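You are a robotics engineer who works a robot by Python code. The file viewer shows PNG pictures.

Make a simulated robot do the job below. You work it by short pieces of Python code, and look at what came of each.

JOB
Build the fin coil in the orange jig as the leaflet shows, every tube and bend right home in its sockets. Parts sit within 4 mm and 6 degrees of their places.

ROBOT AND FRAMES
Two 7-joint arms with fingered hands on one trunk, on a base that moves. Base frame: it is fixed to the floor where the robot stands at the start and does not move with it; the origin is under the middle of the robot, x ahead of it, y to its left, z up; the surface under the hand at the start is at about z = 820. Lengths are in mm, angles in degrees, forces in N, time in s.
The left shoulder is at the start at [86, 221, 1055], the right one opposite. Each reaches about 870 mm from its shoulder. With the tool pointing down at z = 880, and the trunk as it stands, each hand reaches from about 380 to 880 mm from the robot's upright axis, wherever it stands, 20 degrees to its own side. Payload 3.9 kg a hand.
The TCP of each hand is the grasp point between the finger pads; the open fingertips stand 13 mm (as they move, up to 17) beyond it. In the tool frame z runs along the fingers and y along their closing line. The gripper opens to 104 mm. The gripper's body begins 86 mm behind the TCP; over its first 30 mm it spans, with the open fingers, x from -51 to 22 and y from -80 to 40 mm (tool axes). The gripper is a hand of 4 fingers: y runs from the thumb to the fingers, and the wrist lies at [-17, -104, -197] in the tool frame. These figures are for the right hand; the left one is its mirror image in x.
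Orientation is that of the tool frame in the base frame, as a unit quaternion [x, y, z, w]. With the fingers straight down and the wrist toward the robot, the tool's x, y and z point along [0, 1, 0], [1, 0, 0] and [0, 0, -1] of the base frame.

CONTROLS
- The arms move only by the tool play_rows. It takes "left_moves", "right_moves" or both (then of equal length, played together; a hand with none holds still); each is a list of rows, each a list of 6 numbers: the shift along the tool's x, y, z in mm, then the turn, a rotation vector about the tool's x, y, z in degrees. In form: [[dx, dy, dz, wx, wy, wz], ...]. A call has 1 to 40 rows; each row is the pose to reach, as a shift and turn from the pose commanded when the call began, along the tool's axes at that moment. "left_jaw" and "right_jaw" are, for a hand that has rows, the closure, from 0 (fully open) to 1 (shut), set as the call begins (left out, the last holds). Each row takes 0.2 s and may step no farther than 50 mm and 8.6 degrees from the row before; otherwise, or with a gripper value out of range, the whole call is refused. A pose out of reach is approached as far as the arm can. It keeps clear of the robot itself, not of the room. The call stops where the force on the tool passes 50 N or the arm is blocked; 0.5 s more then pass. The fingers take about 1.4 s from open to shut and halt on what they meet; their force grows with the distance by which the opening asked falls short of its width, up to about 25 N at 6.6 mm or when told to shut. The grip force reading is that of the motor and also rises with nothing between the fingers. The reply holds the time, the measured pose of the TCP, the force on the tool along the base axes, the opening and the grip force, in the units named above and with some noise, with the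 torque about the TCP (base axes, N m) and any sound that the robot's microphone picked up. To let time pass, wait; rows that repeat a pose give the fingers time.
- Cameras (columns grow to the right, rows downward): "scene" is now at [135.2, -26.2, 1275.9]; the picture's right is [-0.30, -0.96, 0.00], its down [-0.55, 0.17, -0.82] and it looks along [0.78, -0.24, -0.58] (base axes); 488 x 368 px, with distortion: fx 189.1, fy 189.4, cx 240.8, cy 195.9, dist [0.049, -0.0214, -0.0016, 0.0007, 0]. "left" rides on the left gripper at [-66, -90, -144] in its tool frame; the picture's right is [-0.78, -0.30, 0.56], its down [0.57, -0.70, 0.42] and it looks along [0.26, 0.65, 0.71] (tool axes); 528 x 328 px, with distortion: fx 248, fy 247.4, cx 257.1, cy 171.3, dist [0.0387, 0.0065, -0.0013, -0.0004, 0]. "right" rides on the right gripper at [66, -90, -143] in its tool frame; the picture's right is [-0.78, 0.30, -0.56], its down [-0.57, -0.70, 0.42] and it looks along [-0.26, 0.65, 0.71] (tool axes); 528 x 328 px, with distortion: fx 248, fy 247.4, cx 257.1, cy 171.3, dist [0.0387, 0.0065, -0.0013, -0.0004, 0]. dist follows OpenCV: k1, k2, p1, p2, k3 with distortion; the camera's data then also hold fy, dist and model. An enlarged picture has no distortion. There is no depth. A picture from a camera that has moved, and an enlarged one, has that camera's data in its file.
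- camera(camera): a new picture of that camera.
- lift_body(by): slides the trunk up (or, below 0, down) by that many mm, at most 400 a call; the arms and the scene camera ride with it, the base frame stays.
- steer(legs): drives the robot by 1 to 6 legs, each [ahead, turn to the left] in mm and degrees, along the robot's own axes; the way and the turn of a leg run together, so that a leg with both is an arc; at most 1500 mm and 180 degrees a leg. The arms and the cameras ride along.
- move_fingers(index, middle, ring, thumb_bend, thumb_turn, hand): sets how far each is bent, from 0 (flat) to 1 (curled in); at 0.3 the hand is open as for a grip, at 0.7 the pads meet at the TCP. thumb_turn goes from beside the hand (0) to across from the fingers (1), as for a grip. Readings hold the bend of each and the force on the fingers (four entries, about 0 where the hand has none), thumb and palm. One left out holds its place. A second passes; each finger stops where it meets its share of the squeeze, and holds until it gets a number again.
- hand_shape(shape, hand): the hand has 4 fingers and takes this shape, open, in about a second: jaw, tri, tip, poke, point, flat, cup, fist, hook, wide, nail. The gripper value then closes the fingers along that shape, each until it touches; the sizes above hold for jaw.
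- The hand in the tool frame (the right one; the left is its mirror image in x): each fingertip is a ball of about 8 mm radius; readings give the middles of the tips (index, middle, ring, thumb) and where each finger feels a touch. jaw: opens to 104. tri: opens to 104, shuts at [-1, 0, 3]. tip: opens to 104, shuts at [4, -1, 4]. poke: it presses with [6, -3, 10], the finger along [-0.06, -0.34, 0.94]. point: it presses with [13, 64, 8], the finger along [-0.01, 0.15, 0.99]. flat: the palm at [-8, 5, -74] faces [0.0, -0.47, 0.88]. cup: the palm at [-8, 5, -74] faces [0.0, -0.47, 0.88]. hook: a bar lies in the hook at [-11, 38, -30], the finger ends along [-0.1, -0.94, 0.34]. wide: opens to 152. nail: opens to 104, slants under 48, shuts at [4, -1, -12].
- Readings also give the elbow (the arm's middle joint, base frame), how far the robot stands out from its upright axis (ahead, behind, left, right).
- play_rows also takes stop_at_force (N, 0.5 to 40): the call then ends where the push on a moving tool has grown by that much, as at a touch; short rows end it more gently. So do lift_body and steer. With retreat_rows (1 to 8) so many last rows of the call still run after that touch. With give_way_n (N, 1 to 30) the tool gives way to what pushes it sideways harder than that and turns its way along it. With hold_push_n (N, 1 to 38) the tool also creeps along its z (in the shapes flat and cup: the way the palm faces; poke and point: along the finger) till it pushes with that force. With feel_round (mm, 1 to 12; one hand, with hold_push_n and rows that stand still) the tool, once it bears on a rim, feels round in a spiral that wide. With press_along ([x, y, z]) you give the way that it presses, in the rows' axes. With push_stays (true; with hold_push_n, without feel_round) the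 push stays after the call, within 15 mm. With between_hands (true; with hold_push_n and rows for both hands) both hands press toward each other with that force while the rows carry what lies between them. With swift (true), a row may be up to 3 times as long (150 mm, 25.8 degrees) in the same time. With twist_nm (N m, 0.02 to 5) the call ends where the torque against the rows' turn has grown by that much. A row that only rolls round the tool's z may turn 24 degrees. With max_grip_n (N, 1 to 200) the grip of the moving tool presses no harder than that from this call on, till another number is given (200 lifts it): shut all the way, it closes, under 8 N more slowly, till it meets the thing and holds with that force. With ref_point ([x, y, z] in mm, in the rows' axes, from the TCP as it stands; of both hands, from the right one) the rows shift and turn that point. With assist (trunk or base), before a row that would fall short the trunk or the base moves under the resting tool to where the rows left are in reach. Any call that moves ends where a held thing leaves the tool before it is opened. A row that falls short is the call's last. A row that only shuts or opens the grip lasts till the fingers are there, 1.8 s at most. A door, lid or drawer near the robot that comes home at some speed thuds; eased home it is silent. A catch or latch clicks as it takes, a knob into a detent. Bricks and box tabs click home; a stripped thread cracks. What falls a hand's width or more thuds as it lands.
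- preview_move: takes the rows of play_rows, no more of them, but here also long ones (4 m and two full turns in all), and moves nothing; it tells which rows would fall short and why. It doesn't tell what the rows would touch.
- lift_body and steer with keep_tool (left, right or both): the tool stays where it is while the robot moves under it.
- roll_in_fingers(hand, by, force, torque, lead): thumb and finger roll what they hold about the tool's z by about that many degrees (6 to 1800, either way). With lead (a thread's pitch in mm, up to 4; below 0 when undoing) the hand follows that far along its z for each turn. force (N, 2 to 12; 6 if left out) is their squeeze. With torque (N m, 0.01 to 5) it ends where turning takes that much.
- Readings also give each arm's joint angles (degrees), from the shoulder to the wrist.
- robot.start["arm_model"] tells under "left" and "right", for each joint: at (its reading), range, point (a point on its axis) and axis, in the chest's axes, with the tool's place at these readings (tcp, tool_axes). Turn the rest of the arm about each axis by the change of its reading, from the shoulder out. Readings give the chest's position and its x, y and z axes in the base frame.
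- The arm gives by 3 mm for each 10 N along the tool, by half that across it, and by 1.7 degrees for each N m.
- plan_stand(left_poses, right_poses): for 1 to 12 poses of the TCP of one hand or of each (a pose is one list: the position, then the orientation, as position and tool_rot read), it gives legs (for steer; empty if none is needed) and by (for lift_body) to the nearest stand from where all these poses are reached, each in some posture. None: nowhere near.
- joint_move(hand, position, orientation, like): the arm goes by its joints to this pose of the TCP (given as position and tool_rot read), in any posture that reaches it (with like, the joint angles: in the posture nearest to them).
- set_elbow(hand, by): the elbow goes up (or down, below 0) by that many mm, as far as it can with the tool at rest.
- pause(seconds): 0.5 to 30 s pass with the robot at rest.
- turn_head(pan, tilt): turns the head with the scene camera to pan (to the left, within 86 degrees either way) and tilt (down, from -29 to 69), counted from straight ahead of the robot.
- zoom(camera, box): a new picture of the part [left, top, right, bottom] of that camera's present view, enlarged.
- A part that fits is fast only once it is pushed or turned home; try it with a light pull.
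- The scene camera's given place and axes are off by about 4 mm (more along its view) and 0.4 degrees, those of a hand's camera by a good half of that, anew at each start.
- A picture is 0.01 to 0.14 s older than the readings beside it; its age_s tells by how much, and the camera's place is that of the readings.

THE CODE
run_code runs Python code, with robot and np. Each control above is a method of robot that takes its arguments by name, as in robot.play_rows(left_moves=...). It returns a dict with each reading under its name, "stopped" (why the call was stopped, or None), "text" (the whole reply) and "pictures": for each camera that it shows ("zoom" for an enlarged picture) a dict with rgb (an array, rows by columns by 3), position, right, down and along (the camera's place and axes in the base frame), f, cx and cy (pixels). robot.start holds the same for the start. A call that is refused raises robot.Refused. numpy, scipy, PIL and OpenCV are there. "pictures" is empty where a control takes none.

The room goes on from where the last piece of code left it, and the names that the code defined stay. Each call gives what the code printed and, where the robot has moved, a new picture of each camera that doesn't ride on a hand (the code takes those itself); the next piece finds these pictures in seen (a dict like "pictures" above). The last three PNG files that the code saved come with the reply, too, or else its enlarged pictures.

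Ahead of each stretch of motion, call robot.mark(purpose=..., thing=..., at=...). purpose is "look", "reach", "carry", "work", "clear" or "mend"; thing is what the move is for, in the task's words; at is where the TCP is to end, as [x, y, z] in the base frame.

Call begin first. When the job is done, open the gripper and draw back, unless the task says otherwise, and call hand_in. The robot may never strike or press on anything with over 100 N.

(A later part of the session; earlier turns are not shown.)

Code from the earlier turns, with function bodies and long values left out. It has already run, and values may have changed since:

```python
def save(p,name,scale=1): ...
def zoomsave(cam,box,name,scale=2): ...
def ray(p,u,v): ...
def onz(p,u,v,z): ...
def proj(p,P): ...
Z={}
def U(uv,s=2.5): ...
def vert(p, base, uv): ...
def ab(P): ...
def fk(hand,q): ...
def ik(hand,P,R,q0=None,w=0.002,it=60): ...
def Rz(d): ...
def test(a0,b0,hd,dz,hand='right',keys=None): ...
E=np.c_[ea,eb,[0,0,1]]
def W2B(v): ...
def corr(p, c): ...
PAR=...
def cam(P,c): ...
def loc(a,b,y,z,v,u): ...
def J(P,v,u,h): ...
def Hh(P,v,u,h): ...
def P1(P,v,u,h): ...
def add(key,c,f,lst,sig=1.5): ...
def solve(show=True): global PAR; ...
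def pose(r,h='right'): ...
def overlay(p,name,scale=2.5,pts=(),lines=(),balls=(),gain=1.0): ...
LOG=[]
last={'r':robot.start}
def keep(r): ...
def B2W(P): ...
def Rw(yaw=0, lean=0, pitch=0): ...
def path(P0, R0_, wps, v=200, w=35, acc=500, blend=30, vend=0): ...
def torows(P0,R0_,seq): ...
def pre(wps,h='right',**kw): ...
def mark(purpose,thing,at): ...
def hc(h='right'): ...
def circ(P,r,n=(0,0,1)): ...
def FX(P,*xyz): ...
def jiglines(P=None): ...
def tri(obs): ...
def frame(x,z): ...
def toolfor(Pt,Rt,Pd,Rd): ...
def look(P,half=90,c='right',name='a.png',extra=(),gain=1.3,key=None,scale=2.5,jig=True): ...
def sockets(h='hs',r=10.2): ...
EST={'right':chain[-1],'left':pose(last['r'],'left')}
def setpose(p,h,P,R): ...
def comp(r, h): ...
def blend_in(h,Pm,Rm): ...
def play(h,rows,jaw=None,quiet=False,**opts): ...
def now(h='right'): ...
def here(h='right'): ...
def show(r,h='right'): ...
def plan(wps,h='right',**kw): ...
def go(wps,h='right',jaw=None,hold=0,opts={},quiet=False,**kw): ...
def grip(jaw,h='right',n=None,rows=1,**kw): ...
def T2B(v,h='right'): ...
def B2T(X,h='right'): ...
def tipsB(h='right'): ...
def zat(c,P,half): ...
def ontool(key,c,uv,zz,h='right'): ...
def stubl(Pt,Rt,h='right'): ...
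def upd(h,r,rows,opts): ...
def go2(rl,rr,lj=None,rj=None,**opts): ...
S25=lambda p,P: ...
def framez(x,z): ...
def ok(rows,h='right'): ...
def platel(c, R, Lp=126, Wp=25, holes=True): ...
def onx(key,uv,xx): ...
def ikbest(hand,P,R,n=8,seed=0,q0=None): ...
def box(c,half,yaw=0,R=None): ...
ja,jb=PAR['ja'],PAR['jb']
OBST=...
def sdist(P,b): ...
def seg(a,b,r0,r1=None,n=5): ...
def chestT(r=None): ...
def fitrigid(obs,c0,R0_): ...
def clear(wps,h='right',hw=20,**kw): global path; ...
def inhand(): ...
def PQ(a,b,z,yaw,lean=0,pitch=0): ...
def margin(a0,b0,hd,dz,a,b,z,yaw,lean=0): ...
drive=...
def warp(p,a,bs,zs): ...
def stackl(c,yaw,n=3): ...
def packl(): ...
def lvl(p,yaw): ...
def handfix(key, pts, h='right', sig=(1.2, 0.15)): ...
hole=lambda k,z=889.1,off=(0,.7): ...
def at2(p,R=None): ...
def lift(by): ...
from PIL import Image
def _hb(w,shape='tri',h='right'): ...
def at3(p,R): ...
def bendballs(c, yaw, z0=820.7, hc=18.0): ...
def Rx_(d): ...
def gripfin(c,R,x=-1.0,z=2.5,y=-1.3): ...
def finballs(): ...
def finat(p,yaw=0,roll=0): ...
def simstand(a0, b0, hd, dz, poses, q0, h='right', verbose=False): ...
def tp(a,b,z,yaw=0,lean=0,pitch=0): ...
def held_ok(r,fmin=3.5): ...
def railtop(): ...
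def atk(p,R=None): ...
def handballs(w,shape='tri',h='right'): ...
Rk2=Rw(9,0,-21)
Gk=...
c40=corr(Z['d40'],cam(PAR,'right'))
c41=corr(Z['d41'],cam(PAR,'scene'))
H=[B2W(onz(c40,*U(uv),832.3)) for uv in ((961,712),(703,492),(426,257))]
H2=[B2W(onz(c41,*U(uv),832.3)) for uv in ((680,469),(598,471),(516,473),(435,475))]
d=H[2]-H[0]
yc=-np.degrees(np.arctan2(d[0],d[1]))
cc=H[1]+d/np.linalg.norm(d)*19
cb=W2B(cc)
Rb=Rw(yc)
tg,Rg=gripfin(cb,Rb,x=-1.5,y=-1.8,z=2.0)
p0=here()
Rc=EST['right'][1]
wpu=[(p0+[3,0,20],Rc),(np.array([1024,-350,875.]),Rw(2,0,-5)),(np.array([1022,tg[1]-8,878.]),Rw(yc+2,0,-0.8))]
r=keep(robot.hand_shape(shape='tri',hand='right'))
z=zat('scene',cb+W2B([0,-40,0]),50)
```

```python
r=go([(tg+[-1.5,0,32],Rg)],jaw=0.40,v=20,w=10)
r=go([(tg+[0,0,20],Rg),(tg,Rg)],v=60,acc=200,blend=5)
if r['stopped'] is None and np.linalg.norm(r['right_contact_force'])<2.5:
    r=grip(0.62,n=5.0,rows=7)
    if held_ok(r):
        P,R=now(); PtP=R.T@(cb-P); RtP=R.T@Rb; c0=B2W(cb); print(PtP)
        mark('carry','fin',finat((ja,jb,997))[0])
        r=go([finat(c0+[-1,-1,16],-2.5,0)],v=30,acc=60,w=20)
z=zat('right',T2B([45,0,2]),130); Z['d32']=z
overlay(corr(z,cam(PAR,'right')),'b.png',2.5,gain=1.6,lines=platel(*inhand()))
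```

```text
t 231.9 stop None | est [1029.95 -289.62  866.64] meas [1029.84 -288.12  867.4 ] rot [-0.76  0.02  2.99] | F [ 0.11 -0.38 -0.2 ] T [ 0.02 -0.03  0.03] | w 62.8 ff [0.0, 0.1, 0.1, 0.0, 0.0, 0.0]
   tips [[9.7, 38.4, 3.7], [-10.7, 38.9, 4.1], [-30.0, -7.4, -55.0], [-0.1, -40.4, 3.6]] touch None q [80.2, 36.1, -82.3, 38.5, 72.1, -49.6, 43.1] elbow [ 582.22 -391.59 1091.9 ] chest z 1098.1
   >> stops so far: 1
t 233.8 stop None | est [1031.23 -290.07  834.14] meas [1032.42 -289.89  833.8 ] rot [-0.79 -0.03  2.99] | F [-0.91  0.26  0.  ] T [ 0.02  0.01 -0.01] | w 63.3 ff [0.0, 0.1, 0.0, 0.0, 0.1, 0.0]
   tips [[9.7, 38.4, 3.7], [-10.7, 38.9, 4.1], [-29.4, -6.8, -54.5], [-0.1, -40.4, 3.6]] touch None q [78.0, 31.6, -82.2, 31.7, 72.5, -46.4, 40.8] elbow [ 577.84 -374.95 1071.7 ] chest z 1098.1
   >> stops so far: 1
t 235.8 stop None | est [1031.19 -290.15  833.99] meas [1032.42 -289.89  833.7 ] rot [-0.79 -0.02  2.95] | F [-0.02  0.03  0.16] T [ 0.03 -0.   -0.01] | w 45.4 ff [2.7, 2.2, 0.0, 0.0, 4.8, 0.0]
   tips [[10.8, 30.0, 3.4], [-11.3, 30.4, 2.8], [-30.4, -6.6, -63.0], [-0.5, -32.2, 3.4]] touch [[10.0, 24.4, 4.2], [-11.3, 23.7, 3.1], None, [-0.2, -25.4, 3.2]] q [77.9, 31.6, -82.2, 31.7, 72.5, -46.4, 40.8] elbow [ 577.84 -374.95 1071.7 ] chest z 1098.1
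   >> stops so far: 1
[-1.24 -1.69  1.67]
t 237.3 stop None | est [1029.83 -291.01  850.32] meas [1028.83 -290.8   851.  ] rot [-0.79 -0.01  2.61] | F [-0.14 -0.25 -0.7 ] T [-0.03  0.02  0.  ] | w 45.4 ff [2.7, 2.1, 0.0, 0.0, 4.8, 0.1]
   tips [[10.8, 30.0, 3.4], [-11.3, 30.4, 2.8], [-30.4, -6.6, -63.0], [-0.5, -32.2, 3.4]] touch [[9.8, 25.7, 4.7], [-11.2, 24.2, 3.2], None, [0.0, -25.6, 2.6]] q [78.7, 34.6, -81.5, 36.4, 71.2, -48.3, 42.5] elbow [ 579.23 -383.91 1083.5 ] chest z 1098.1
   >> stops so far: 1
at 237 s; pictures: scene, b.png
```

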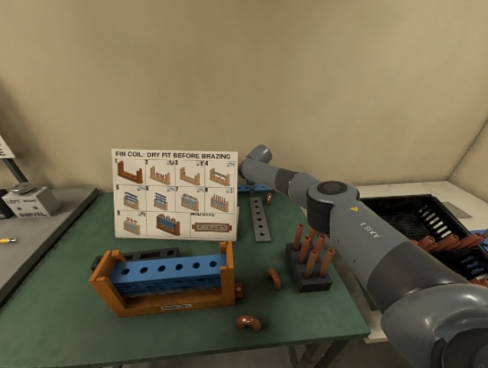

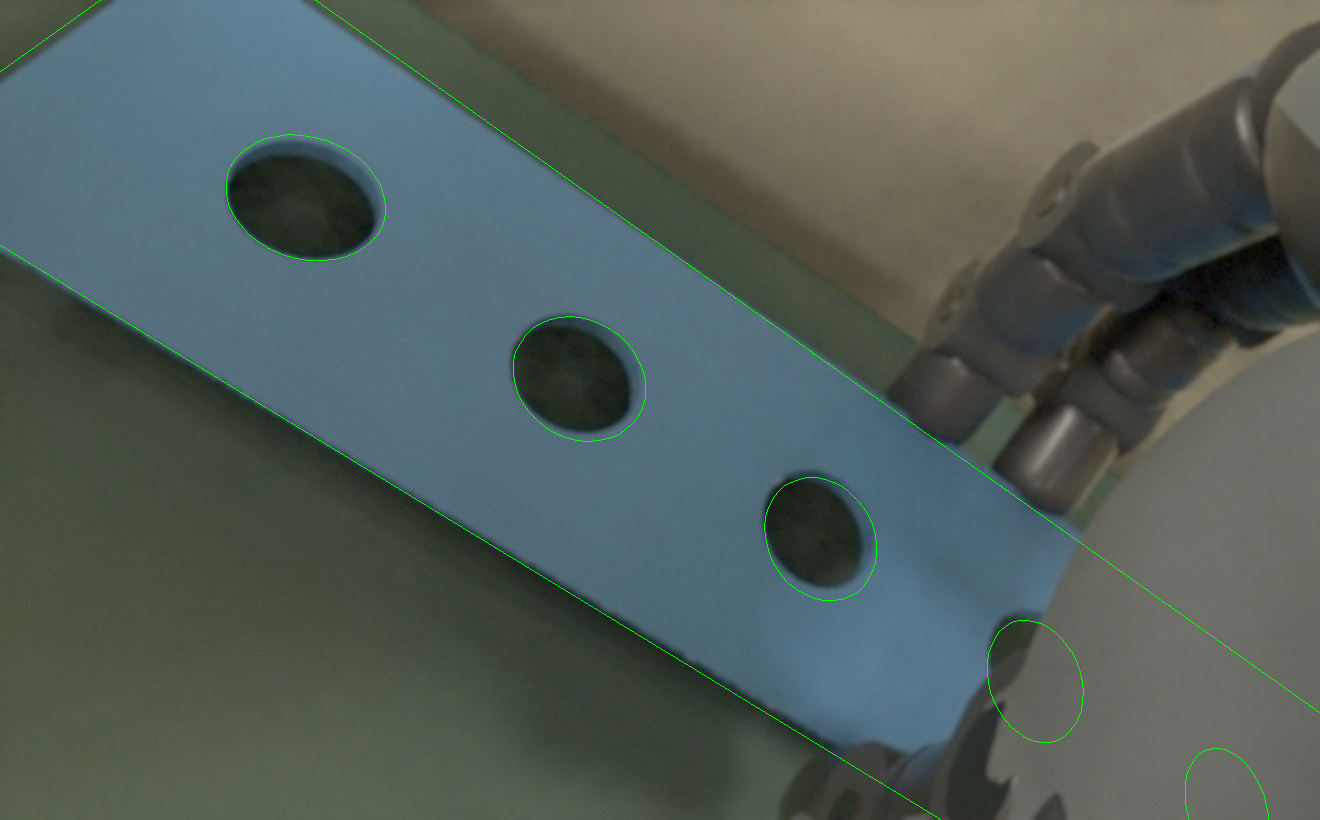

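```python
OBST.pop('lowfin',None)
wpc=[finat(c0+[-4,-22,55]),finat((990,-376,935),6),finat((830,-367,1012),33),finat((735,-275,1016),35),finat((640,-160,1016),22),finat((ja,jb,1012)),finat((ja,jb,998))]
kw=dict(v=180,acc=180,w=32,blend=[20,40,60,60,60,12])
if clear(wpc,hw=32,held=finballs(),lim=18,**kw):
    r=go(wpc,**kw)
    z=zat('scene',W2B([ja,jb-100,975]),40); Z['d33']=z
    overlay(corr(z,cam(PAR,'scene')),'a.png',2.5,gain=1.6,lines=platel(*inhand())+platel(W2B([ja,jb,947]),Rw(PAR['jy']))[1:])
    z=zat('right',W2B([ja,jb+70,985]),130); Z['d34']=z
    overlay(corr(z,cam(PAR,'right')),'b.png',2.5,gain=1.6,lines=platel(*inhand())+platel(W2B([ja,jb,947]),Rw(PAR['jy']))[1:])
```

```text
26 rows; near: {('wall', 'middle'): (12.6, 0), ('bend3', 'held'): (17.6, 0), ('wallL', 'held'): (8.8, 25), ('wallR', 'held'): (8.8, 25), ('rail11', 'held'): (9.0, 25), ('rail1-1', 'held'): (9.0, 25), ('rail-11', 'held'): (9.0, 25), ('rail-1-1', 'held'): (9.0, 25)} | end q [  99.   42.  -74.  132.   71. -103.  120.]
t 241.8 stop stopped in row 21 (right hand): the held thing left the tool; the commanded pose is now the measured one | est [ 649.65 -168.62 1018.45] meas [ 650.51 -168.38 1018.7 ] rot [ -0.67   0.08 -22.99] | F [-0.44  0.81 -0.3 ] T [0.04 0.   0.04] | w 38.1 ff [0.0, 0.0, 0.0, 0.1, 0.1, 0.0]
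   tips [[8.7, 27.0, 4.8], [-10.9, 28.4, 3.8], [-30.0, -7.1, -54.7], [0.2, -27.7, 2.6]] touch None q [88.1, 80.2, -68.1, 141.5, 72.0, -74.4, 75.3] elbow [ 493.45 -566.44 1189.8 ] chest z 1094.8
   >> stops so far: 1
   >> stopped in row 21 (right hand): the held thing left the tool; the commanded pose is now the measured one
at 242 s; pictures: scene, a.png, b.png
```

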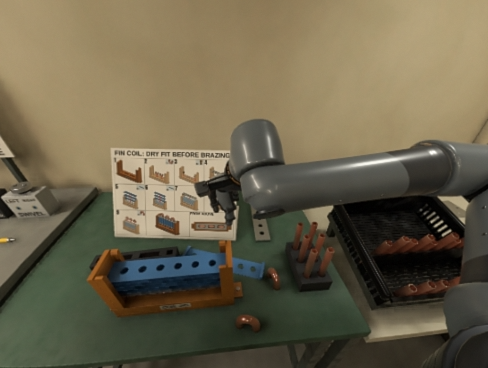

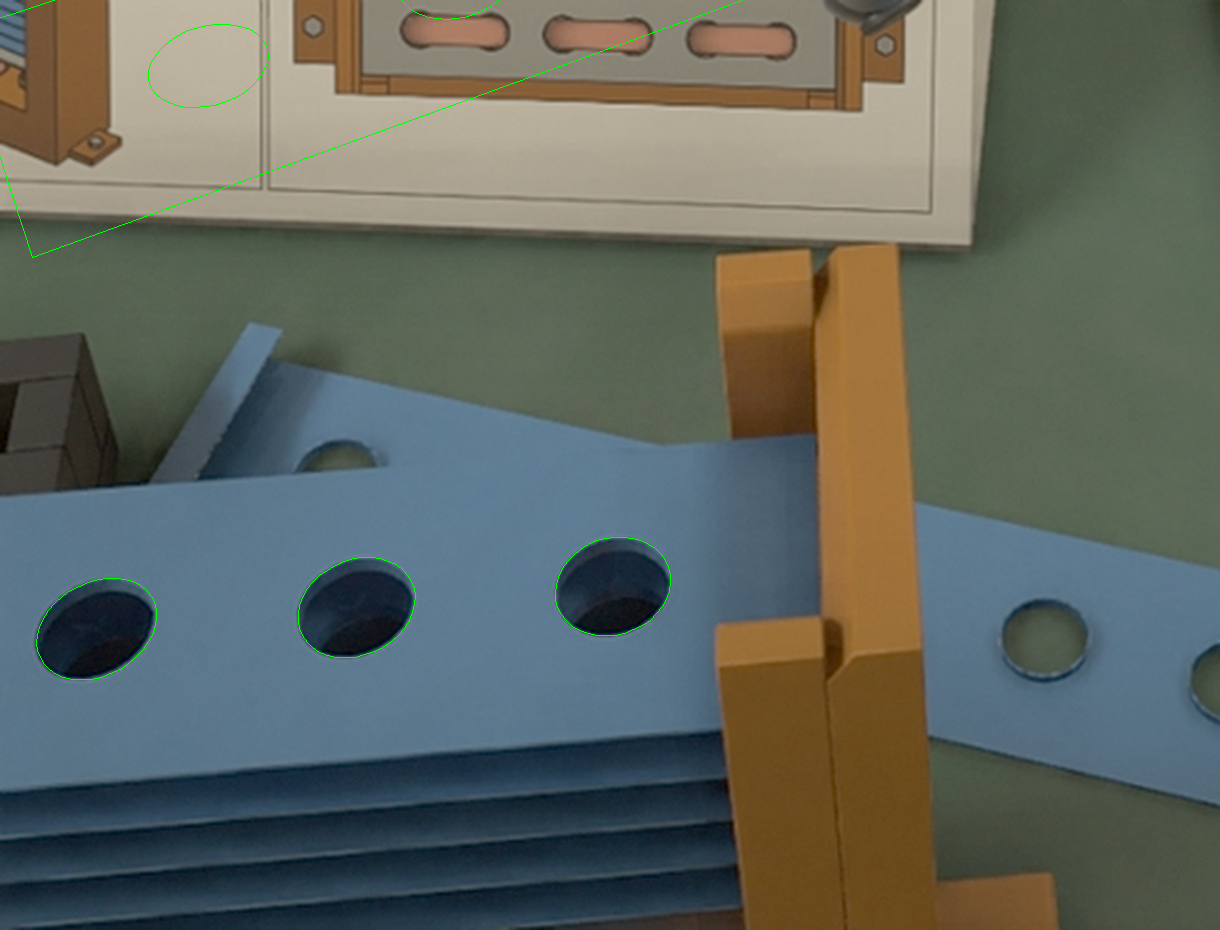

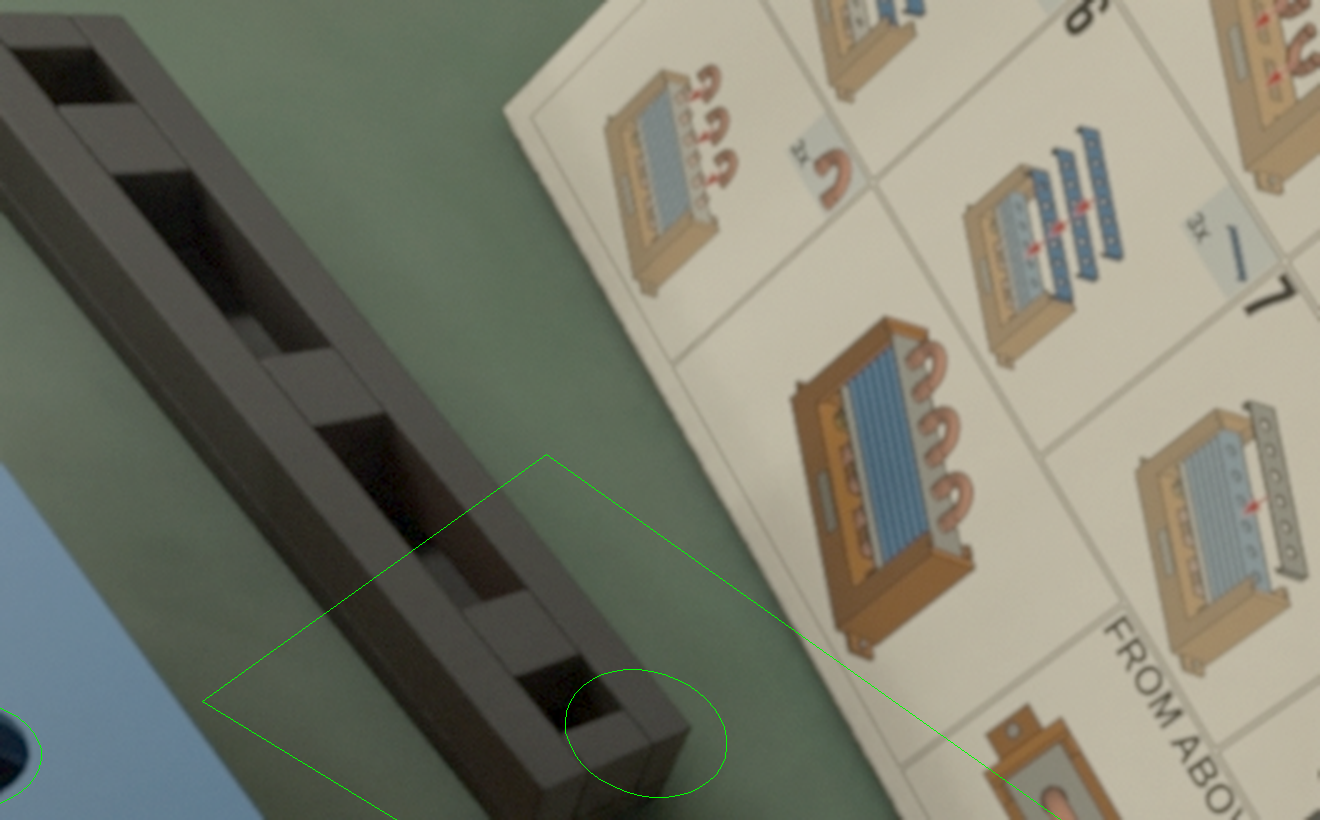

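```python
print(last['r']['text'])
z=zat('scene',W2B([610,-220,830]),140); Z['e1']=z
overlay(corr(z,cam(PAR,'scene')),'a.png',2.5,gain=1.6)
p=robot.camera(camera='right')['pictures']['right']
Image.fromarray(p['rgb']).resize((1320,820),Image.LANCZOS).save('b.png')
z=zat('right',W2B([655,-120,825]),110); Z['e2']=z
overlay(corr(z,cam(PAR,'right')),'c.png',2.5,gain=1.8)
```

```text
t: 241.8
left_position: [501.4, 316.0, 1177.3]
left_tool_rot: [0.331, 0.918, 0.205, 0.071]
left_contact_force: [0.0, 0.0, 0.1]
left_ft_torque: [-0.01, 0.0, 0.01]
left_width: 28.5
left_finger_force: 0.0
left_shape: tri
left_bend: [0.59, 0.59, 0.95, 0.59, 1.0]
left_finger forces: [0.0, 0.0, 0.0, 0.0, 0.1, 0.1]
left_fingertips: [[-9.8, 22.4, 3.7], [10.2, 22.0, 4.0], [29.7, -7.9, -54.4], [-0.1, -23.3, 3.3]]
left_joint angles: [-29.4, 75.3, 67.2, 134.1, 46.3, -102.7, 56.8]
left_elbow: [147.5, 286.3, 1057.4]
right_position: [580.4, -338.6, 1018.7]
right_tool_rot: [0.661, 0.75, 0.004, 0.004]
right_contact_force: [-0.2, 0.9, -0.3]
right_ft_torque: [0.04, -0.01, 0.04]
right_width: 38.1
right_finger_force: 0.1
right_shape: tri
right_bend: [0.55, 0.55, 0.95, 0.56, 1.0]
right_finger forces: [0.0, 0.0, 0.0, 0.1, 0.1, 0.0]
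right_fingertips: [[8.7, 27.0, 4.8], [-10.9, 28.4, 3.8], [-30.0, -7.1, -54.7], [0.2, -27.7, 2.6]]
right_joint angles: [88.1, 80.2, -68.1, 141.5, 72.0, -74.4, 75.3]
right_elbow: [321.2, -679.1, 1189.8]
right joints allow a turn about the tool's z of: [140.0, -230.0]
trunk travel left (down, up): [-548.0, 392.0]
robot x, y, heading: [105.4, -214.9, -3.9]
stands out: [549.0, 235.0, 606.0, 519.0]
chest position: [105.8, -217.0, 1094.8]
chest axes: [[0.9975, -0.0707, 0.0003], [0.0707, 0.9975, 0.0021], [-0.0005, -0.0021, 1.0]]
head pan, tilt: [-17.2, 35.3]
stops so far: 1
stopped in row 21 (right hand): the held thing left the tool; the commanded pose is now the measured one
at 242 s; pictures: a.png, b.png, c.png
```

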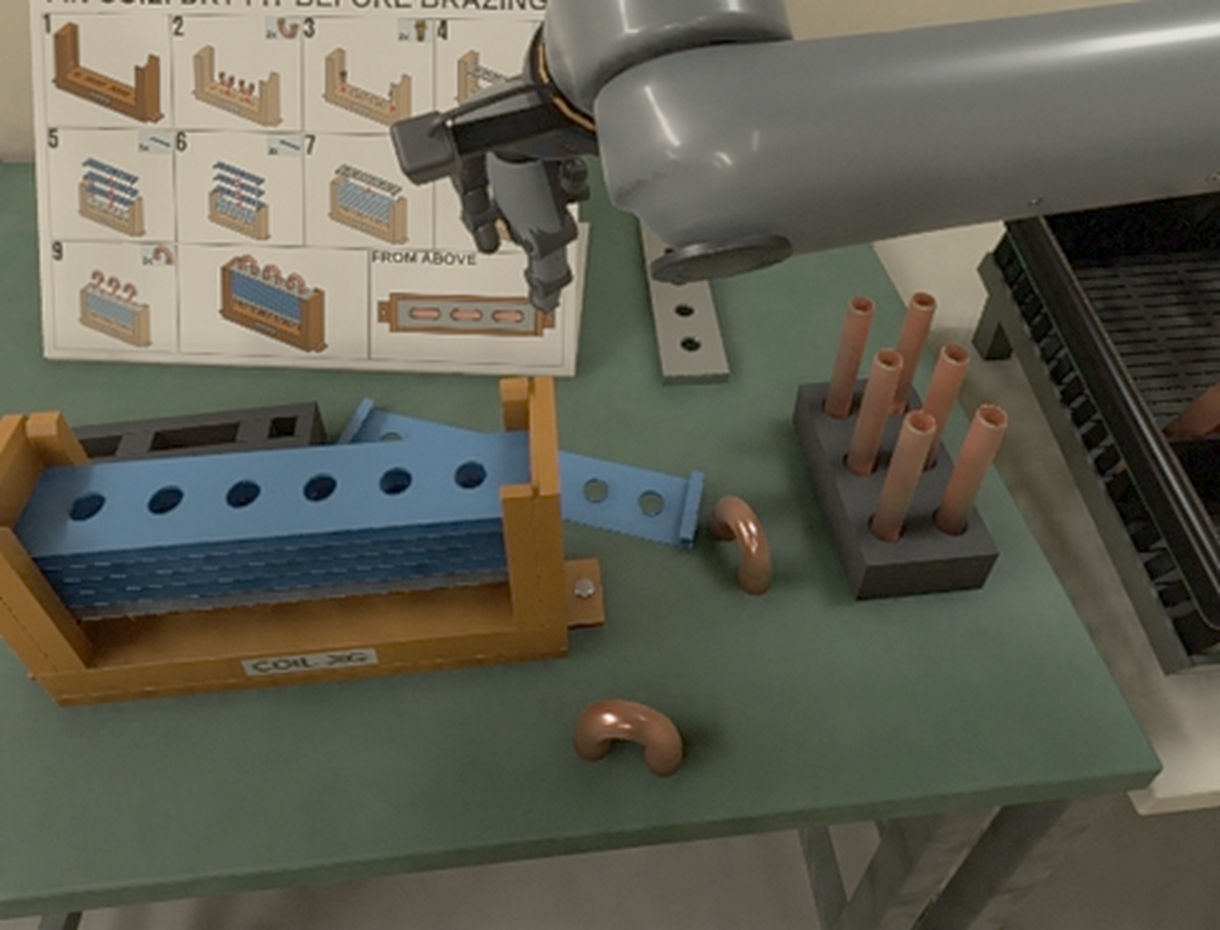

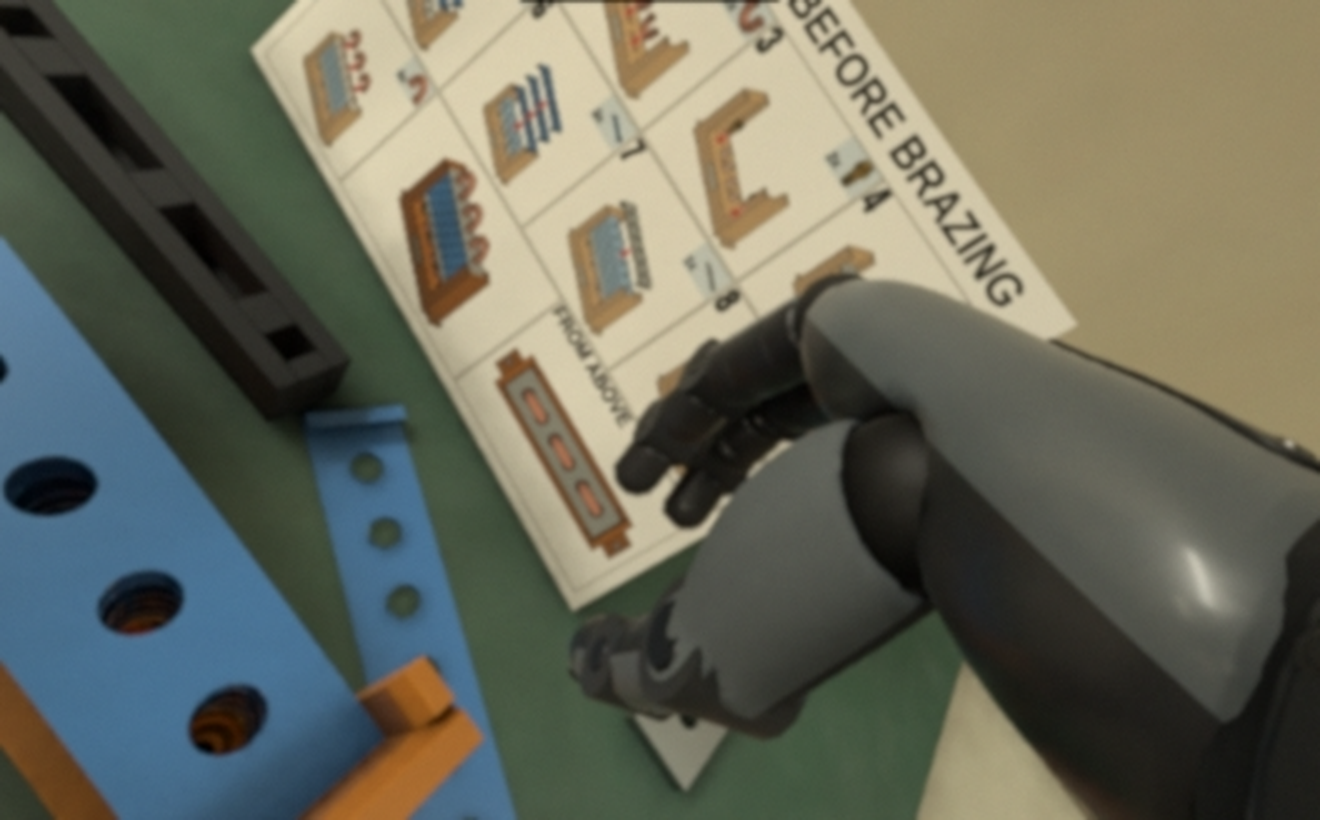

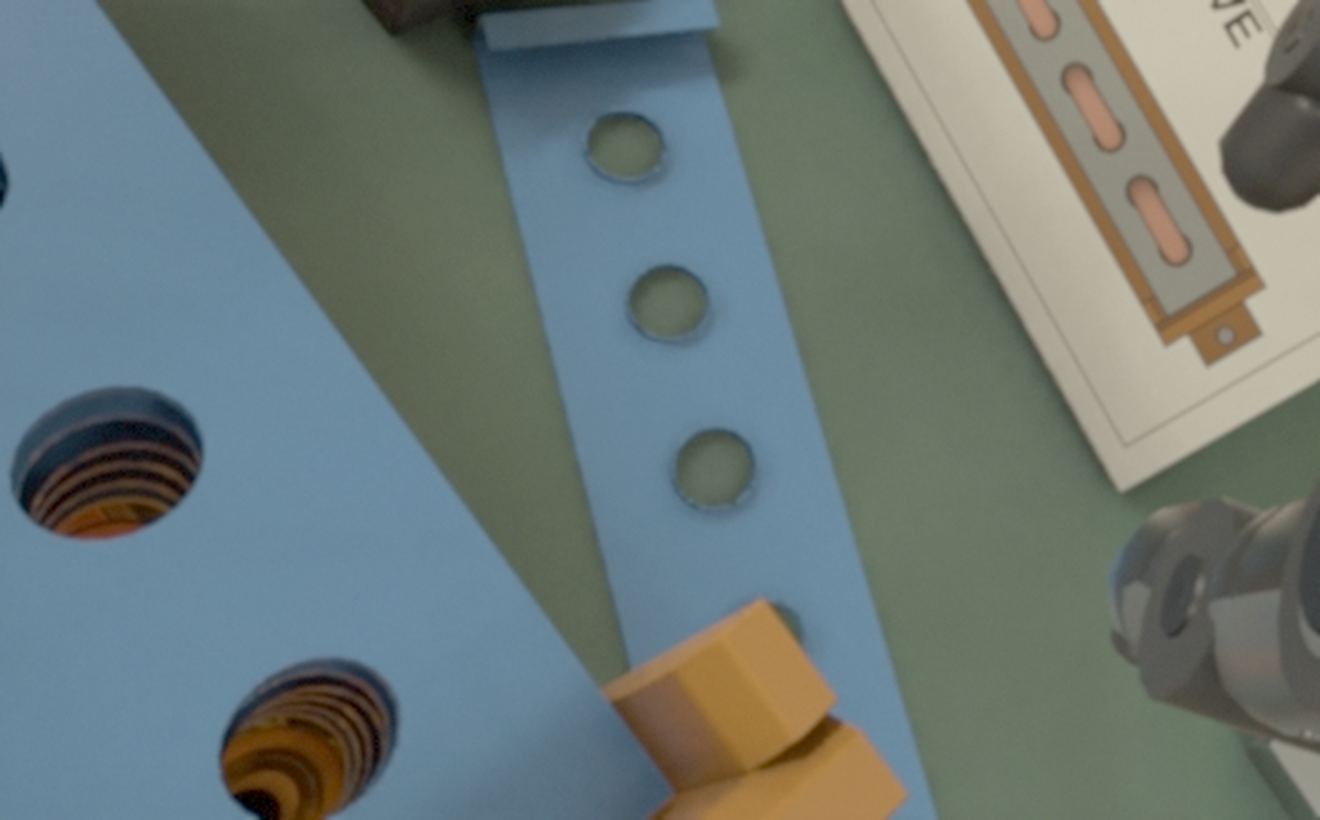

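```python
ce=corr(Z['e2'],cam(PAR,'right')); cs=corr(Z['e1'],cam(PAR,'scene'))
H=[B2W(onz(ce,*U(uv),823.0)) for uv in ((625,148),(668,305),(714,471))]; print(np.round(H,1))
H2=[B2W(onz(cs,*U(uv),823.0)) for uv in ((595,490),(650,503))]; print(np.round(H2,1))
d=H[0]-H2[1]; yf=-np.degrees(np.arctan2(d[0],d[1])); cf=(H[0]+H2[1])/2; print(cf,yf,np.linalg.norm(d))
print('foot corners',[B2W(onz(ce,*U(uv),832.3)).round(1) for uv in ((480,18),(487,52),(718,27))])
z=zat('right',W2B([685,-30,835]),55); Z['e3']=z
def flipl(c,yaw):
    Rr=Rw(yaw); c=W2B([c[0],c[1],821.7]); L=platel(c,Rr)
    for s in (-1,1): L.append([c+Rr@np.array([s*x,y,-10.57]) for x,y in ((126,25),(114,25),(114,-25),(126,-25),(126,25))])
    return L
overlay(corr(z,cam(PAR,'right')),'b.png',2.5,gain=2.2,lines=flipl(cf,yf))
z=zat('scene',W2B([620,-255,830]),40); Z['e4']=z
overlay(corr(z,cam(PAR,'scene')),'a.png',2.5,gain=1.8,lines=flipl(cf,yf))
overlay(corr(Z['d26'],cam(PAR,'right')),'t.png',2.5,gain=1.6); Image.open('t.png').crop((40,190,260,370)).resize((880,720),Image.LANCZOS).save('c.png')
```

```text
[[ 687.3  -65.9  823. ]
 [ 674.1 -101.4  823. ]
 [ 661.  -136.9  823. ]]
[[ 636.9 -207.1  823. ]
 [ 623.6 -242.7  823. ]]
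[ 655.46 -154.33  823.  ] -19.826612399758677 187.9242598612546
foot corners [array([674.8, -28. , 832.3]), array([671.6, -35.5, 832.3]), array([718.6, -52.7, 832.3])]
at 242 s; pictures: a.png, t.png, c.png
```

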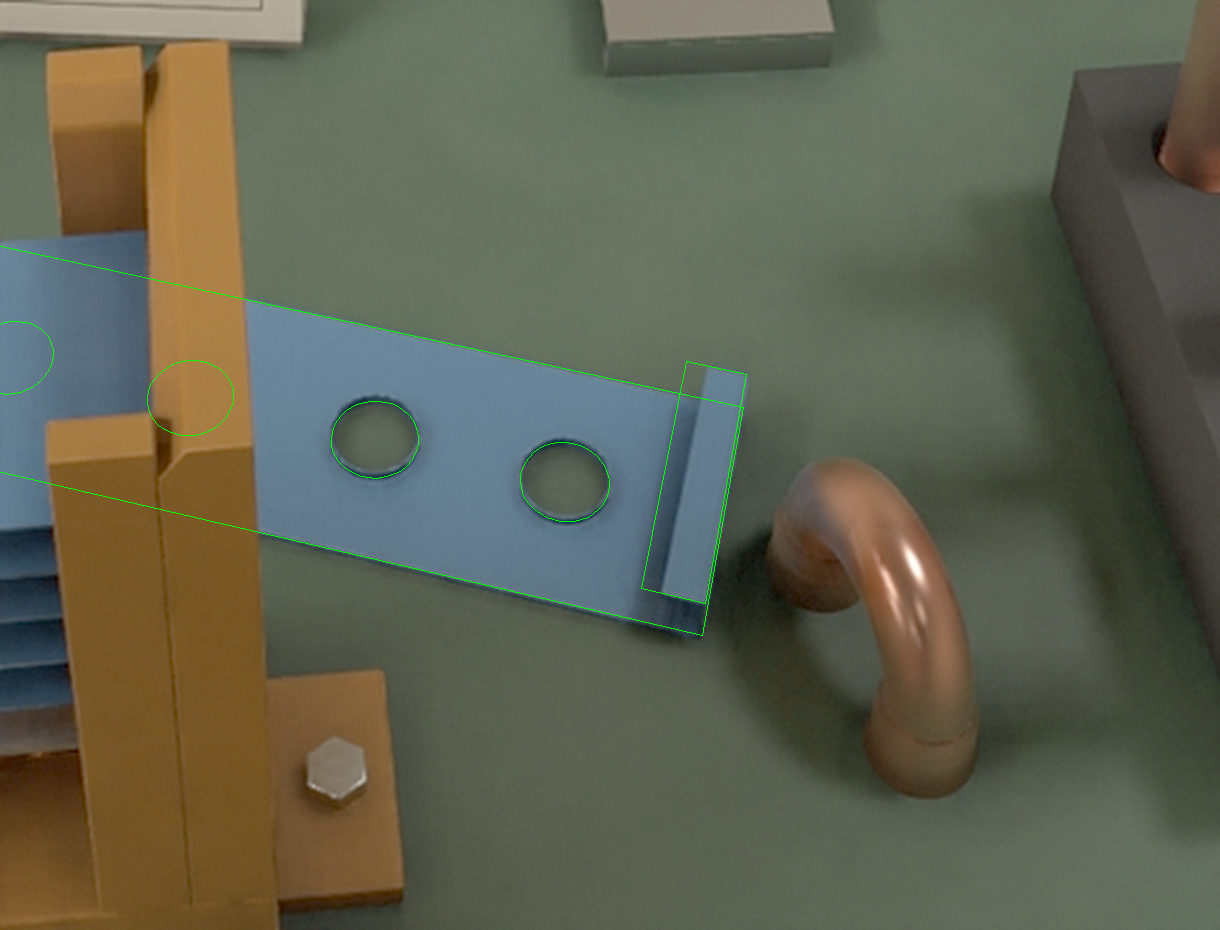

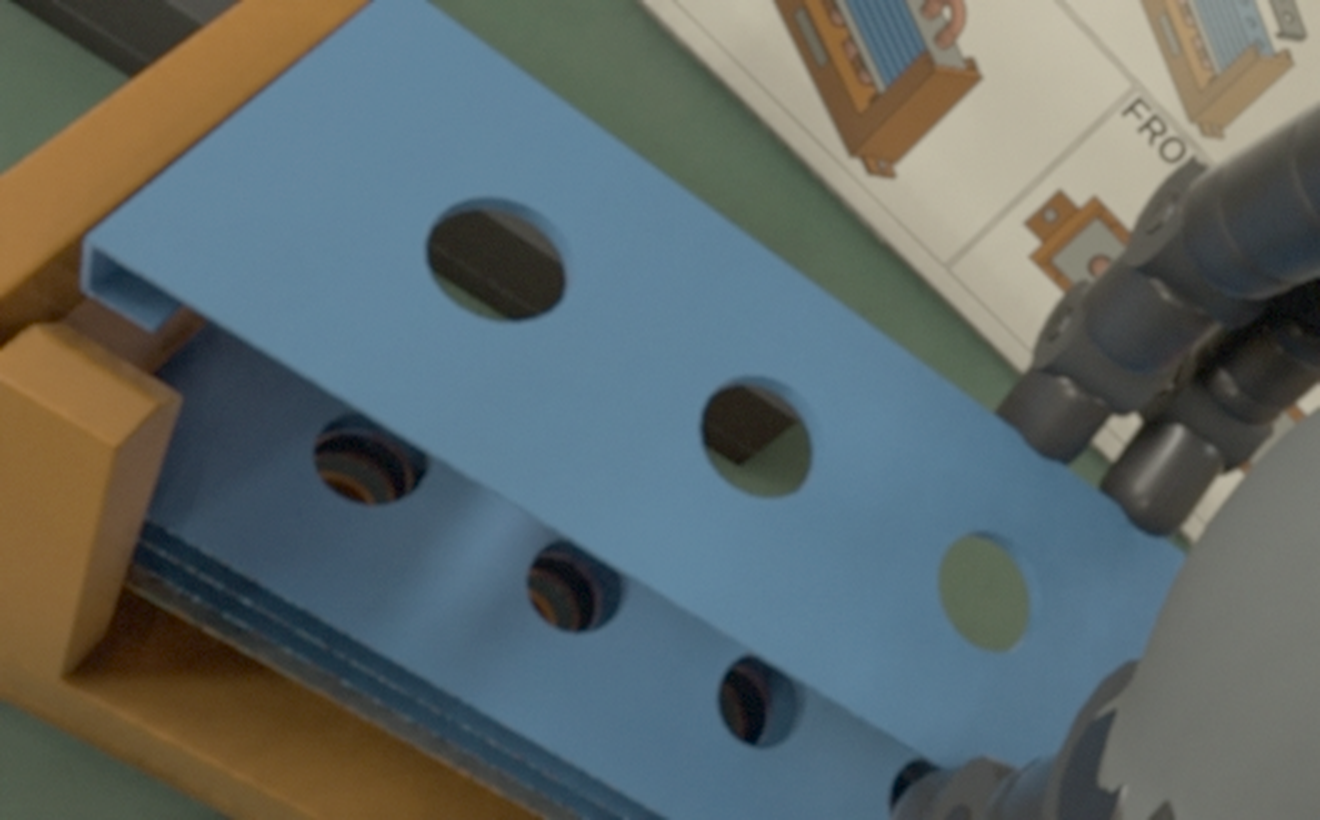

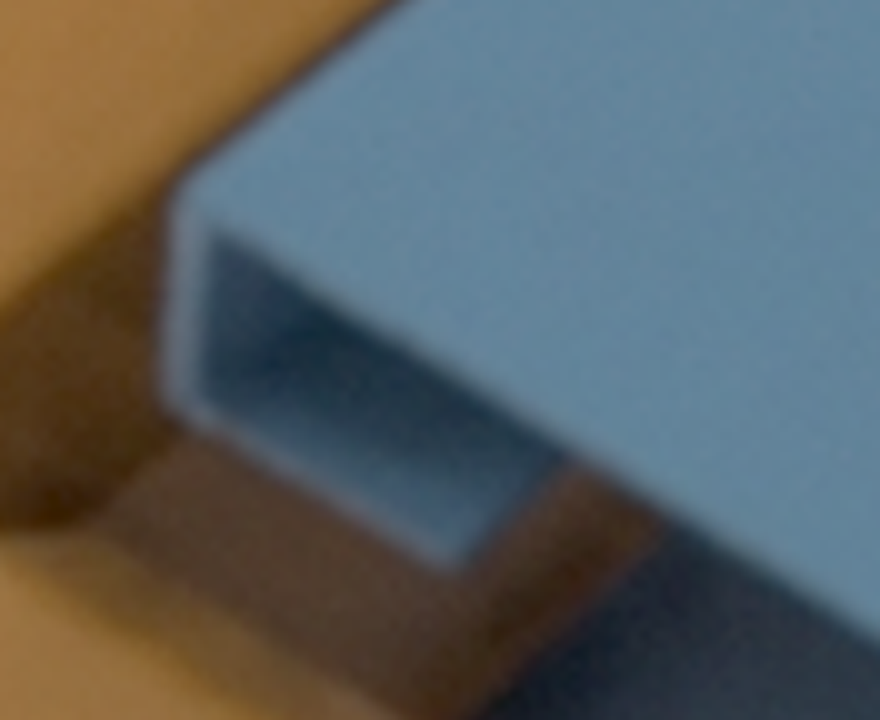

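```python
def flipl(c,yaw):
    Rr=Rw(yaw); c=W2B([c[0],c[1],821.7]); L=platel(c,Rr)
    for s in (-1,1): L.append([c+Rr@np.array([s*x,y,-10.57]) for x,y in ((126,25),(118,25),(118,-25),(126,-25),(126,25))])
    return L
hb=OBST['holder']; HL=[[W2B(hb[0]+hb[2]@(hb[1]*np.array([x,y,zz]))) for x,y in ((1,1),(1,-1),(-1,-1),(-1,1),(1,1))] for zz in (-1,1)]
overlay(corr(Z['e3'],cam(PAR,'right')),'b.png',2.5,gain=2.2,lines=flipl(cf,yf)+HL)
print([ (r_['t'],np.round(B2W(r_['right_ft_torque']),3).tolist(),r_['right_contact_force'][2]) for r_ in LOG if r_['t']>174 and r_['t']<238])
```

```text
[(174.3, [-0.015, 0.017, 0.0], 0.3), (175.6, [0.004, 0.022, 0.01], -0.6), (178.7, [-0.01, -0.003, 0.0], -1.3), (181.8, [-0.041, -0.001, 0.0], 0.2), (185.9, [-0.033, -0.03, -0.02], 0.0), (189.0, [-0.008, 0.029, 0.0], 0.4), (190.3, [-0.014, -0.025, -0.03], 0.3), (194.4, [-0.026, -0.018, 0.02], 0.1), (196.3, [-0.015, 0.017, -0.02], 0.2), (198.3, [0.011, -0.038, -0.01], -0.3), (199.8, [-0.012, 0.007, -0.01], -0.2), (205.1, [0.005, -0.019, -0.02], -1.3), (208.3, [0.001, 0.032, -0.01], 1.9), (209.8, [-0.015, 0.017, 0.0], 0.6), (213.8, [-0.014, -0.025, 0.01], 1.0), (215.4, [0.0, 0.0, 0.0], 0.3), (216.9, [0.034, -0.011, 0.04], -0.7), (218.2, [-0.014, -0.025, -0.04], 0.1), (220.3, [0.011, 0.034, -0.03], 0.0), (222.4, [-0.012, 0.007, -0.01], 0.2), (223.8, [-0.012, 0.007, 0.0], 0.3), (227.5, [0.011, -0.038, 0.03], -0.2), (229.4, [0.012, -0.007, -0.01], 0.1), (230.3, [-0.014, -0.025, -0.02], -0.3), (231.9, [0.018, -0.026, 0.03], -0.2), (233.8, [0.019, 0.005, -0.01], 0.0), (235.8, [0.032, -0.001, -0.01], -0.5), (237.3, [-0.027, 0.023, 0.0], -0.7)]
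at 242 s; pictures: b.png
```

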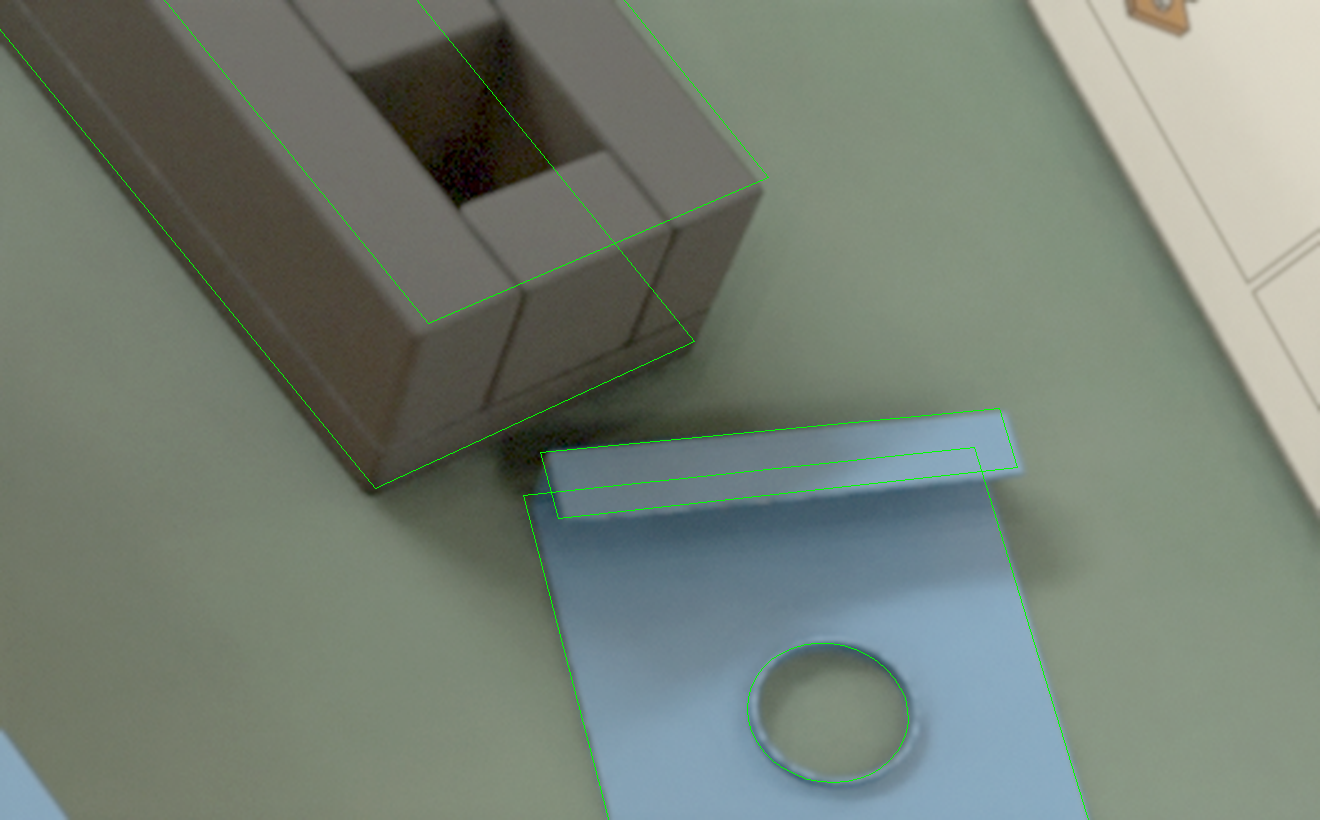

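```python
OBST['holder']=(np.array([676.8,94.0,839.5]),)+OBST['holder'][1:]
TI=np.array([8.8,29.8,3.7]); TT=np.array([0.0,-33.0,3.1]); GP=(TI+TT)/2
ey=(TI-TT)/np.linalg.norm(TI-TT); ez=np.array([0,0,1.])-ey*ey[2]; ez/=np.linalg.norm(ez); RP=np.c_[np.cross(ey,ez),ey,ez]   # pinch frame in the tool
def pin(p,yaw,psi=0,roll=0):
    R_=Rw(yaw,psi,roll)@RP.T; return (B2W(W2B(p)-R_@GP),R_)
Rf=Rw(yf); A0=B2W(W2B([cf[0],cf[1],830.4])+Rf[:,0]*121.6)+[0.4,-0.3,0]; print(A0)
for psi in (-6,-12,-18):
    pp,Rp=pin(A0,yf,psi); Pb,rb,nm=handballs(35,'tip'); Pa=(W2B(pp)+Pb@Rp.T)@E; out={}
    for k,b in OBST.items():
        d=sdist(Pa,b)-rb
        for j in np.where(d<12)[0]: out[(k,nm[j])]=min(out.get((k,nm[j]),99),round(float(d[j]),1))
    print(psi,out)
arc=[pin((ja,jb+120-245*np.sin(t),953+245*np.cos(t)),0,-10+ps) for t,ps in zip(np.radians([0,15,30,45,60,72,82]),[0]*7)]
seq=[pin(A0,yf,-12),pin(A0+[0,0,120],yf,-12),pin(A0+[-10,0,260],yf,-12),pin((680,0,1250),-10,-10),pin((ja,jb+115,1245),0,-10)]+arc
for back in (60,90):
    a0,b0=160-back*np.cos(np.radians(11.8)),-178-back*np.sin(np.radians(11.8))
    print(back); o=simstand(a0,b0,11.8,47,seq,last['r']['right_joint angles'],verbose=True)
    o=simstand(a0,b0,11.8,47,[tp(846,-297,834,88)],[70,63,-62,47,126,-83,-80],verbose=True)
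```

```text
[697.11 -40.24 830.4 ]
-6 {('holder', 'thumb'): -4.1, ('table', 'thumb'): 1.9, ('table', 'index'): 1.5, ('coil', 'wrist'): 8.9}
-12 {('holder', 'thumb'): -1.9, ('table', 'thumb'): 1.9, ('table', 'index'): 1.4, ('coil', 'wrist'): 2.7}
-18 {('holder', 'thumb'): -0.9, ('table', 'thumb'): 1.9, ('table', 'index'): 1.4, ('coil', 'wrist'): -4.2}
60
[696. -45. 833.] 0.0 25 [ 76.  33. -83.  99.  44. -90. 129.] [ 521. -393. 1062.]
[696. -45. 953.] 0.0 18 [ 87.  37. -76. 102.  56. -97. 125.] [ 524. -396. 1127.]
[ 686.  -45. 1093.] 0.0 14 [ 104.   40.  -72.   98.   73. -101.  119.] [ 507. -389. 1216.]
[ 680.   -5. 1253.] 0.0 13 [ 124.   31.  -73.   69.   84. -102.   95.] [ 457. -322. 1296.]
[ 568.   68. 1248.] 0.0 15 [ 131.   26.  -72.   77.   92. -100.  101.] [ 430. -299. 1319.]
[ 568.   73. 1201.] 0.0 20 [129.  28. -76.  85.  93. -95. 107.] [ 437. -307. 1314.]
[ 568.    9. 1192.] 0.0 22 [128.  41. -77. 100.  95. -93. 109.] [ 444. -374. 1322.]
[ 568.  -50. 1168.] 0.0 25 [127.  54. -79. 115.  96. -90. 111.] [ 442. -435. 1316.]
[ 568. -100. 1129.] 0.0 17 [123.  64. -81. 127.  93. -87. 112.] [ 437. -488. 1299.]
[ 568. -139. 1078.] 0.0 6 [118.  72. -84. 138.  86. -83. 114.] [ 432. -527. 1275.]
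[ 568. -160. 1031.] 0.0 0 [112.  76. -87. 144.  78. -81. 117.] [ 432. -547. 1253.]
[ 568. -170.  990.] 32.0 0 [105.  77. -89. 144.  69. -80. 120.] [ 439. -555. 1231.]
[ 846. -297.  834.] 0.0 37 [ 69.  43. -51.  43. 107. -78. -69.] [ 512. -456. 1062.]
90
[696. -45. 833.] 0.0 28 [ 77.  30. -82.  91.  44. -87. 125.] [ 491. -387. 1060.]
[696. -45. 953.] 0.0 21 [ 87.  35. -75.  95.  55. -94. 120.] [ 495. -390. 1122.]
[ 686.  -45. 1093.] 0.0 15 [ 103.   37.  -72.   91.   70. -100.  115.] [ 481. -381. 1207.]
[ 680.   -5. 1253.] 0.0 15 [ 123.   25.  -72.   58.   81. -100.   89.] [ 428. -304. 1285.]
[ 568.   68. 1248.] 0.0 16 [128.  23. -71.  70.  88. -99.  97.] [ 406. -290. 1306.]
[ 568.   73. 1201.] 0.0 20 [127.  25. -76.  78.  89. -95. 102.] [ 415. -301. 1301.]
[ 568.    9. 1192.] 0.0 22 [126.  39. -77.  95.  92. -93. 105.] [ 424. -370. 1309.]
[ 568.  -50. 1168.] 0.0 25 [124.  51. -79. 110.  92. -90. 107.] [ 424. -432. 1305.]
[ 568. -100. 1129.] 0.0 22 [120.  62. -81. 122.  90. -87. 109.] [ 419. -486. 1290.]
[ 568. -139. 1078.] 0.0 12 [115.  70. -84. 132.  84. -83. 111.] [ 413. -525. 1268.]
[ 568. -160. 1031.] 0.0 6 [109.  74. -87. 138.  76. -80. 114.] [ 413. -545. 1247.]
[ 568. -170.  990.] 0.0 3 [103.  74. -89. 141.  68. -78. 116.] [ 418. -553. 1226.]
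[ 846. -297.  834.] 20.8 4 [ 81.  26. -37.   6.  91. -82. -85.] [ 494. -362. 1099.]
at 242 s; pictures: none, as the robot has not moved
```

```python
mark('mend','fallen fin',pin(A0,yf,-13)[0])
r=keep(robot.hand_shape(shape='tip',hand='right'))
r=drive([[-60,0]])
ax=B2W(Rf[:,0])
wpa=[pin((670,-110,1005),-10,-10),pin(A0-ax*2.5+[0,0,95],yf,-13),pin(A0-ax*2.5+[0,0,45],yf,-13)]
kw=dict(v=170,acc=350,w=35,blend=[40,25])
if clear(wpa,hw=45,shape='tip',lim=12,**kw):
    r=go(wpa,jaw=0.45,**kw)
    P,R=now(); z=zat('right',W2B([690,-40,840]),70); Z['e5']=z
    overlay(corr(z,cam(PAR,'right')),'b.png',2.5,gain=2.2,lines=flipl(cf,yf)+HL,balls=[(P+R@np.array(r['right_fingertips'][i]),7.5) for i in (0,3)])
```

```text
t 244.3 stop None | est [ 591.5  -180.68 1017.92] meas [ 591.12 -179.93 1017.4 ] rot [ -0.56   0.01 -22.97] | F [0.43 0.33 0.7 ] T [-0.01  0.01  0.  ] | w 98.9 ff [0.0, 0.0, 0.0, 0.1, 0.0, 0.0]
   tips [[11.3, 58.4, 2.5], [-12.0, -4.1, -45.9], [-29.4, -7.7, -53.9], [0.1, -60.5, 1.8]] touch None q [88.0, 80.3, -68.1, 141.5, 72.1, -74.4, 75.2] elbow [ 434.47 -580.58 1193.7 ] chest z 1094.1
   >> stops so far: 1
robot [ 100.6  -190.96    0.  ] 11.55 chest [ 102.05 -190.56 1094.1 ]
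13 rows; near: {('holder', 'thumb'): (11.3, 12)} | end q [ 86.  37. -86. 103.  53. -88. 132.]
t 247.9 stop None | est [694.94 -46.65 877.79] meas [693.17 -45.9  878.2 ] rot [-1.97 13.02 27.67] | F [-0.18  0.26  0.1 ] T [-0.04  0.02  0.  ] | w 58.5 ff [0.0, 0.1, 0.0, 0.0, 0.0, 0.0]
   tips [[10.0, 34.3, 4.4], [-10.9, -4.3, -44.2], [-29.4, -7.7, -53.9], [0.6, -36.8, 3.2]] touch None q [84.9, 36.3, -85.8, 102.3, 51.6, -88.2, 131.4] elbow [ 520.94 -398.27 1110.2 ] chest z 1097.5
   >> stops so far: 1
at 248 s; pictures: scene, b.png
```

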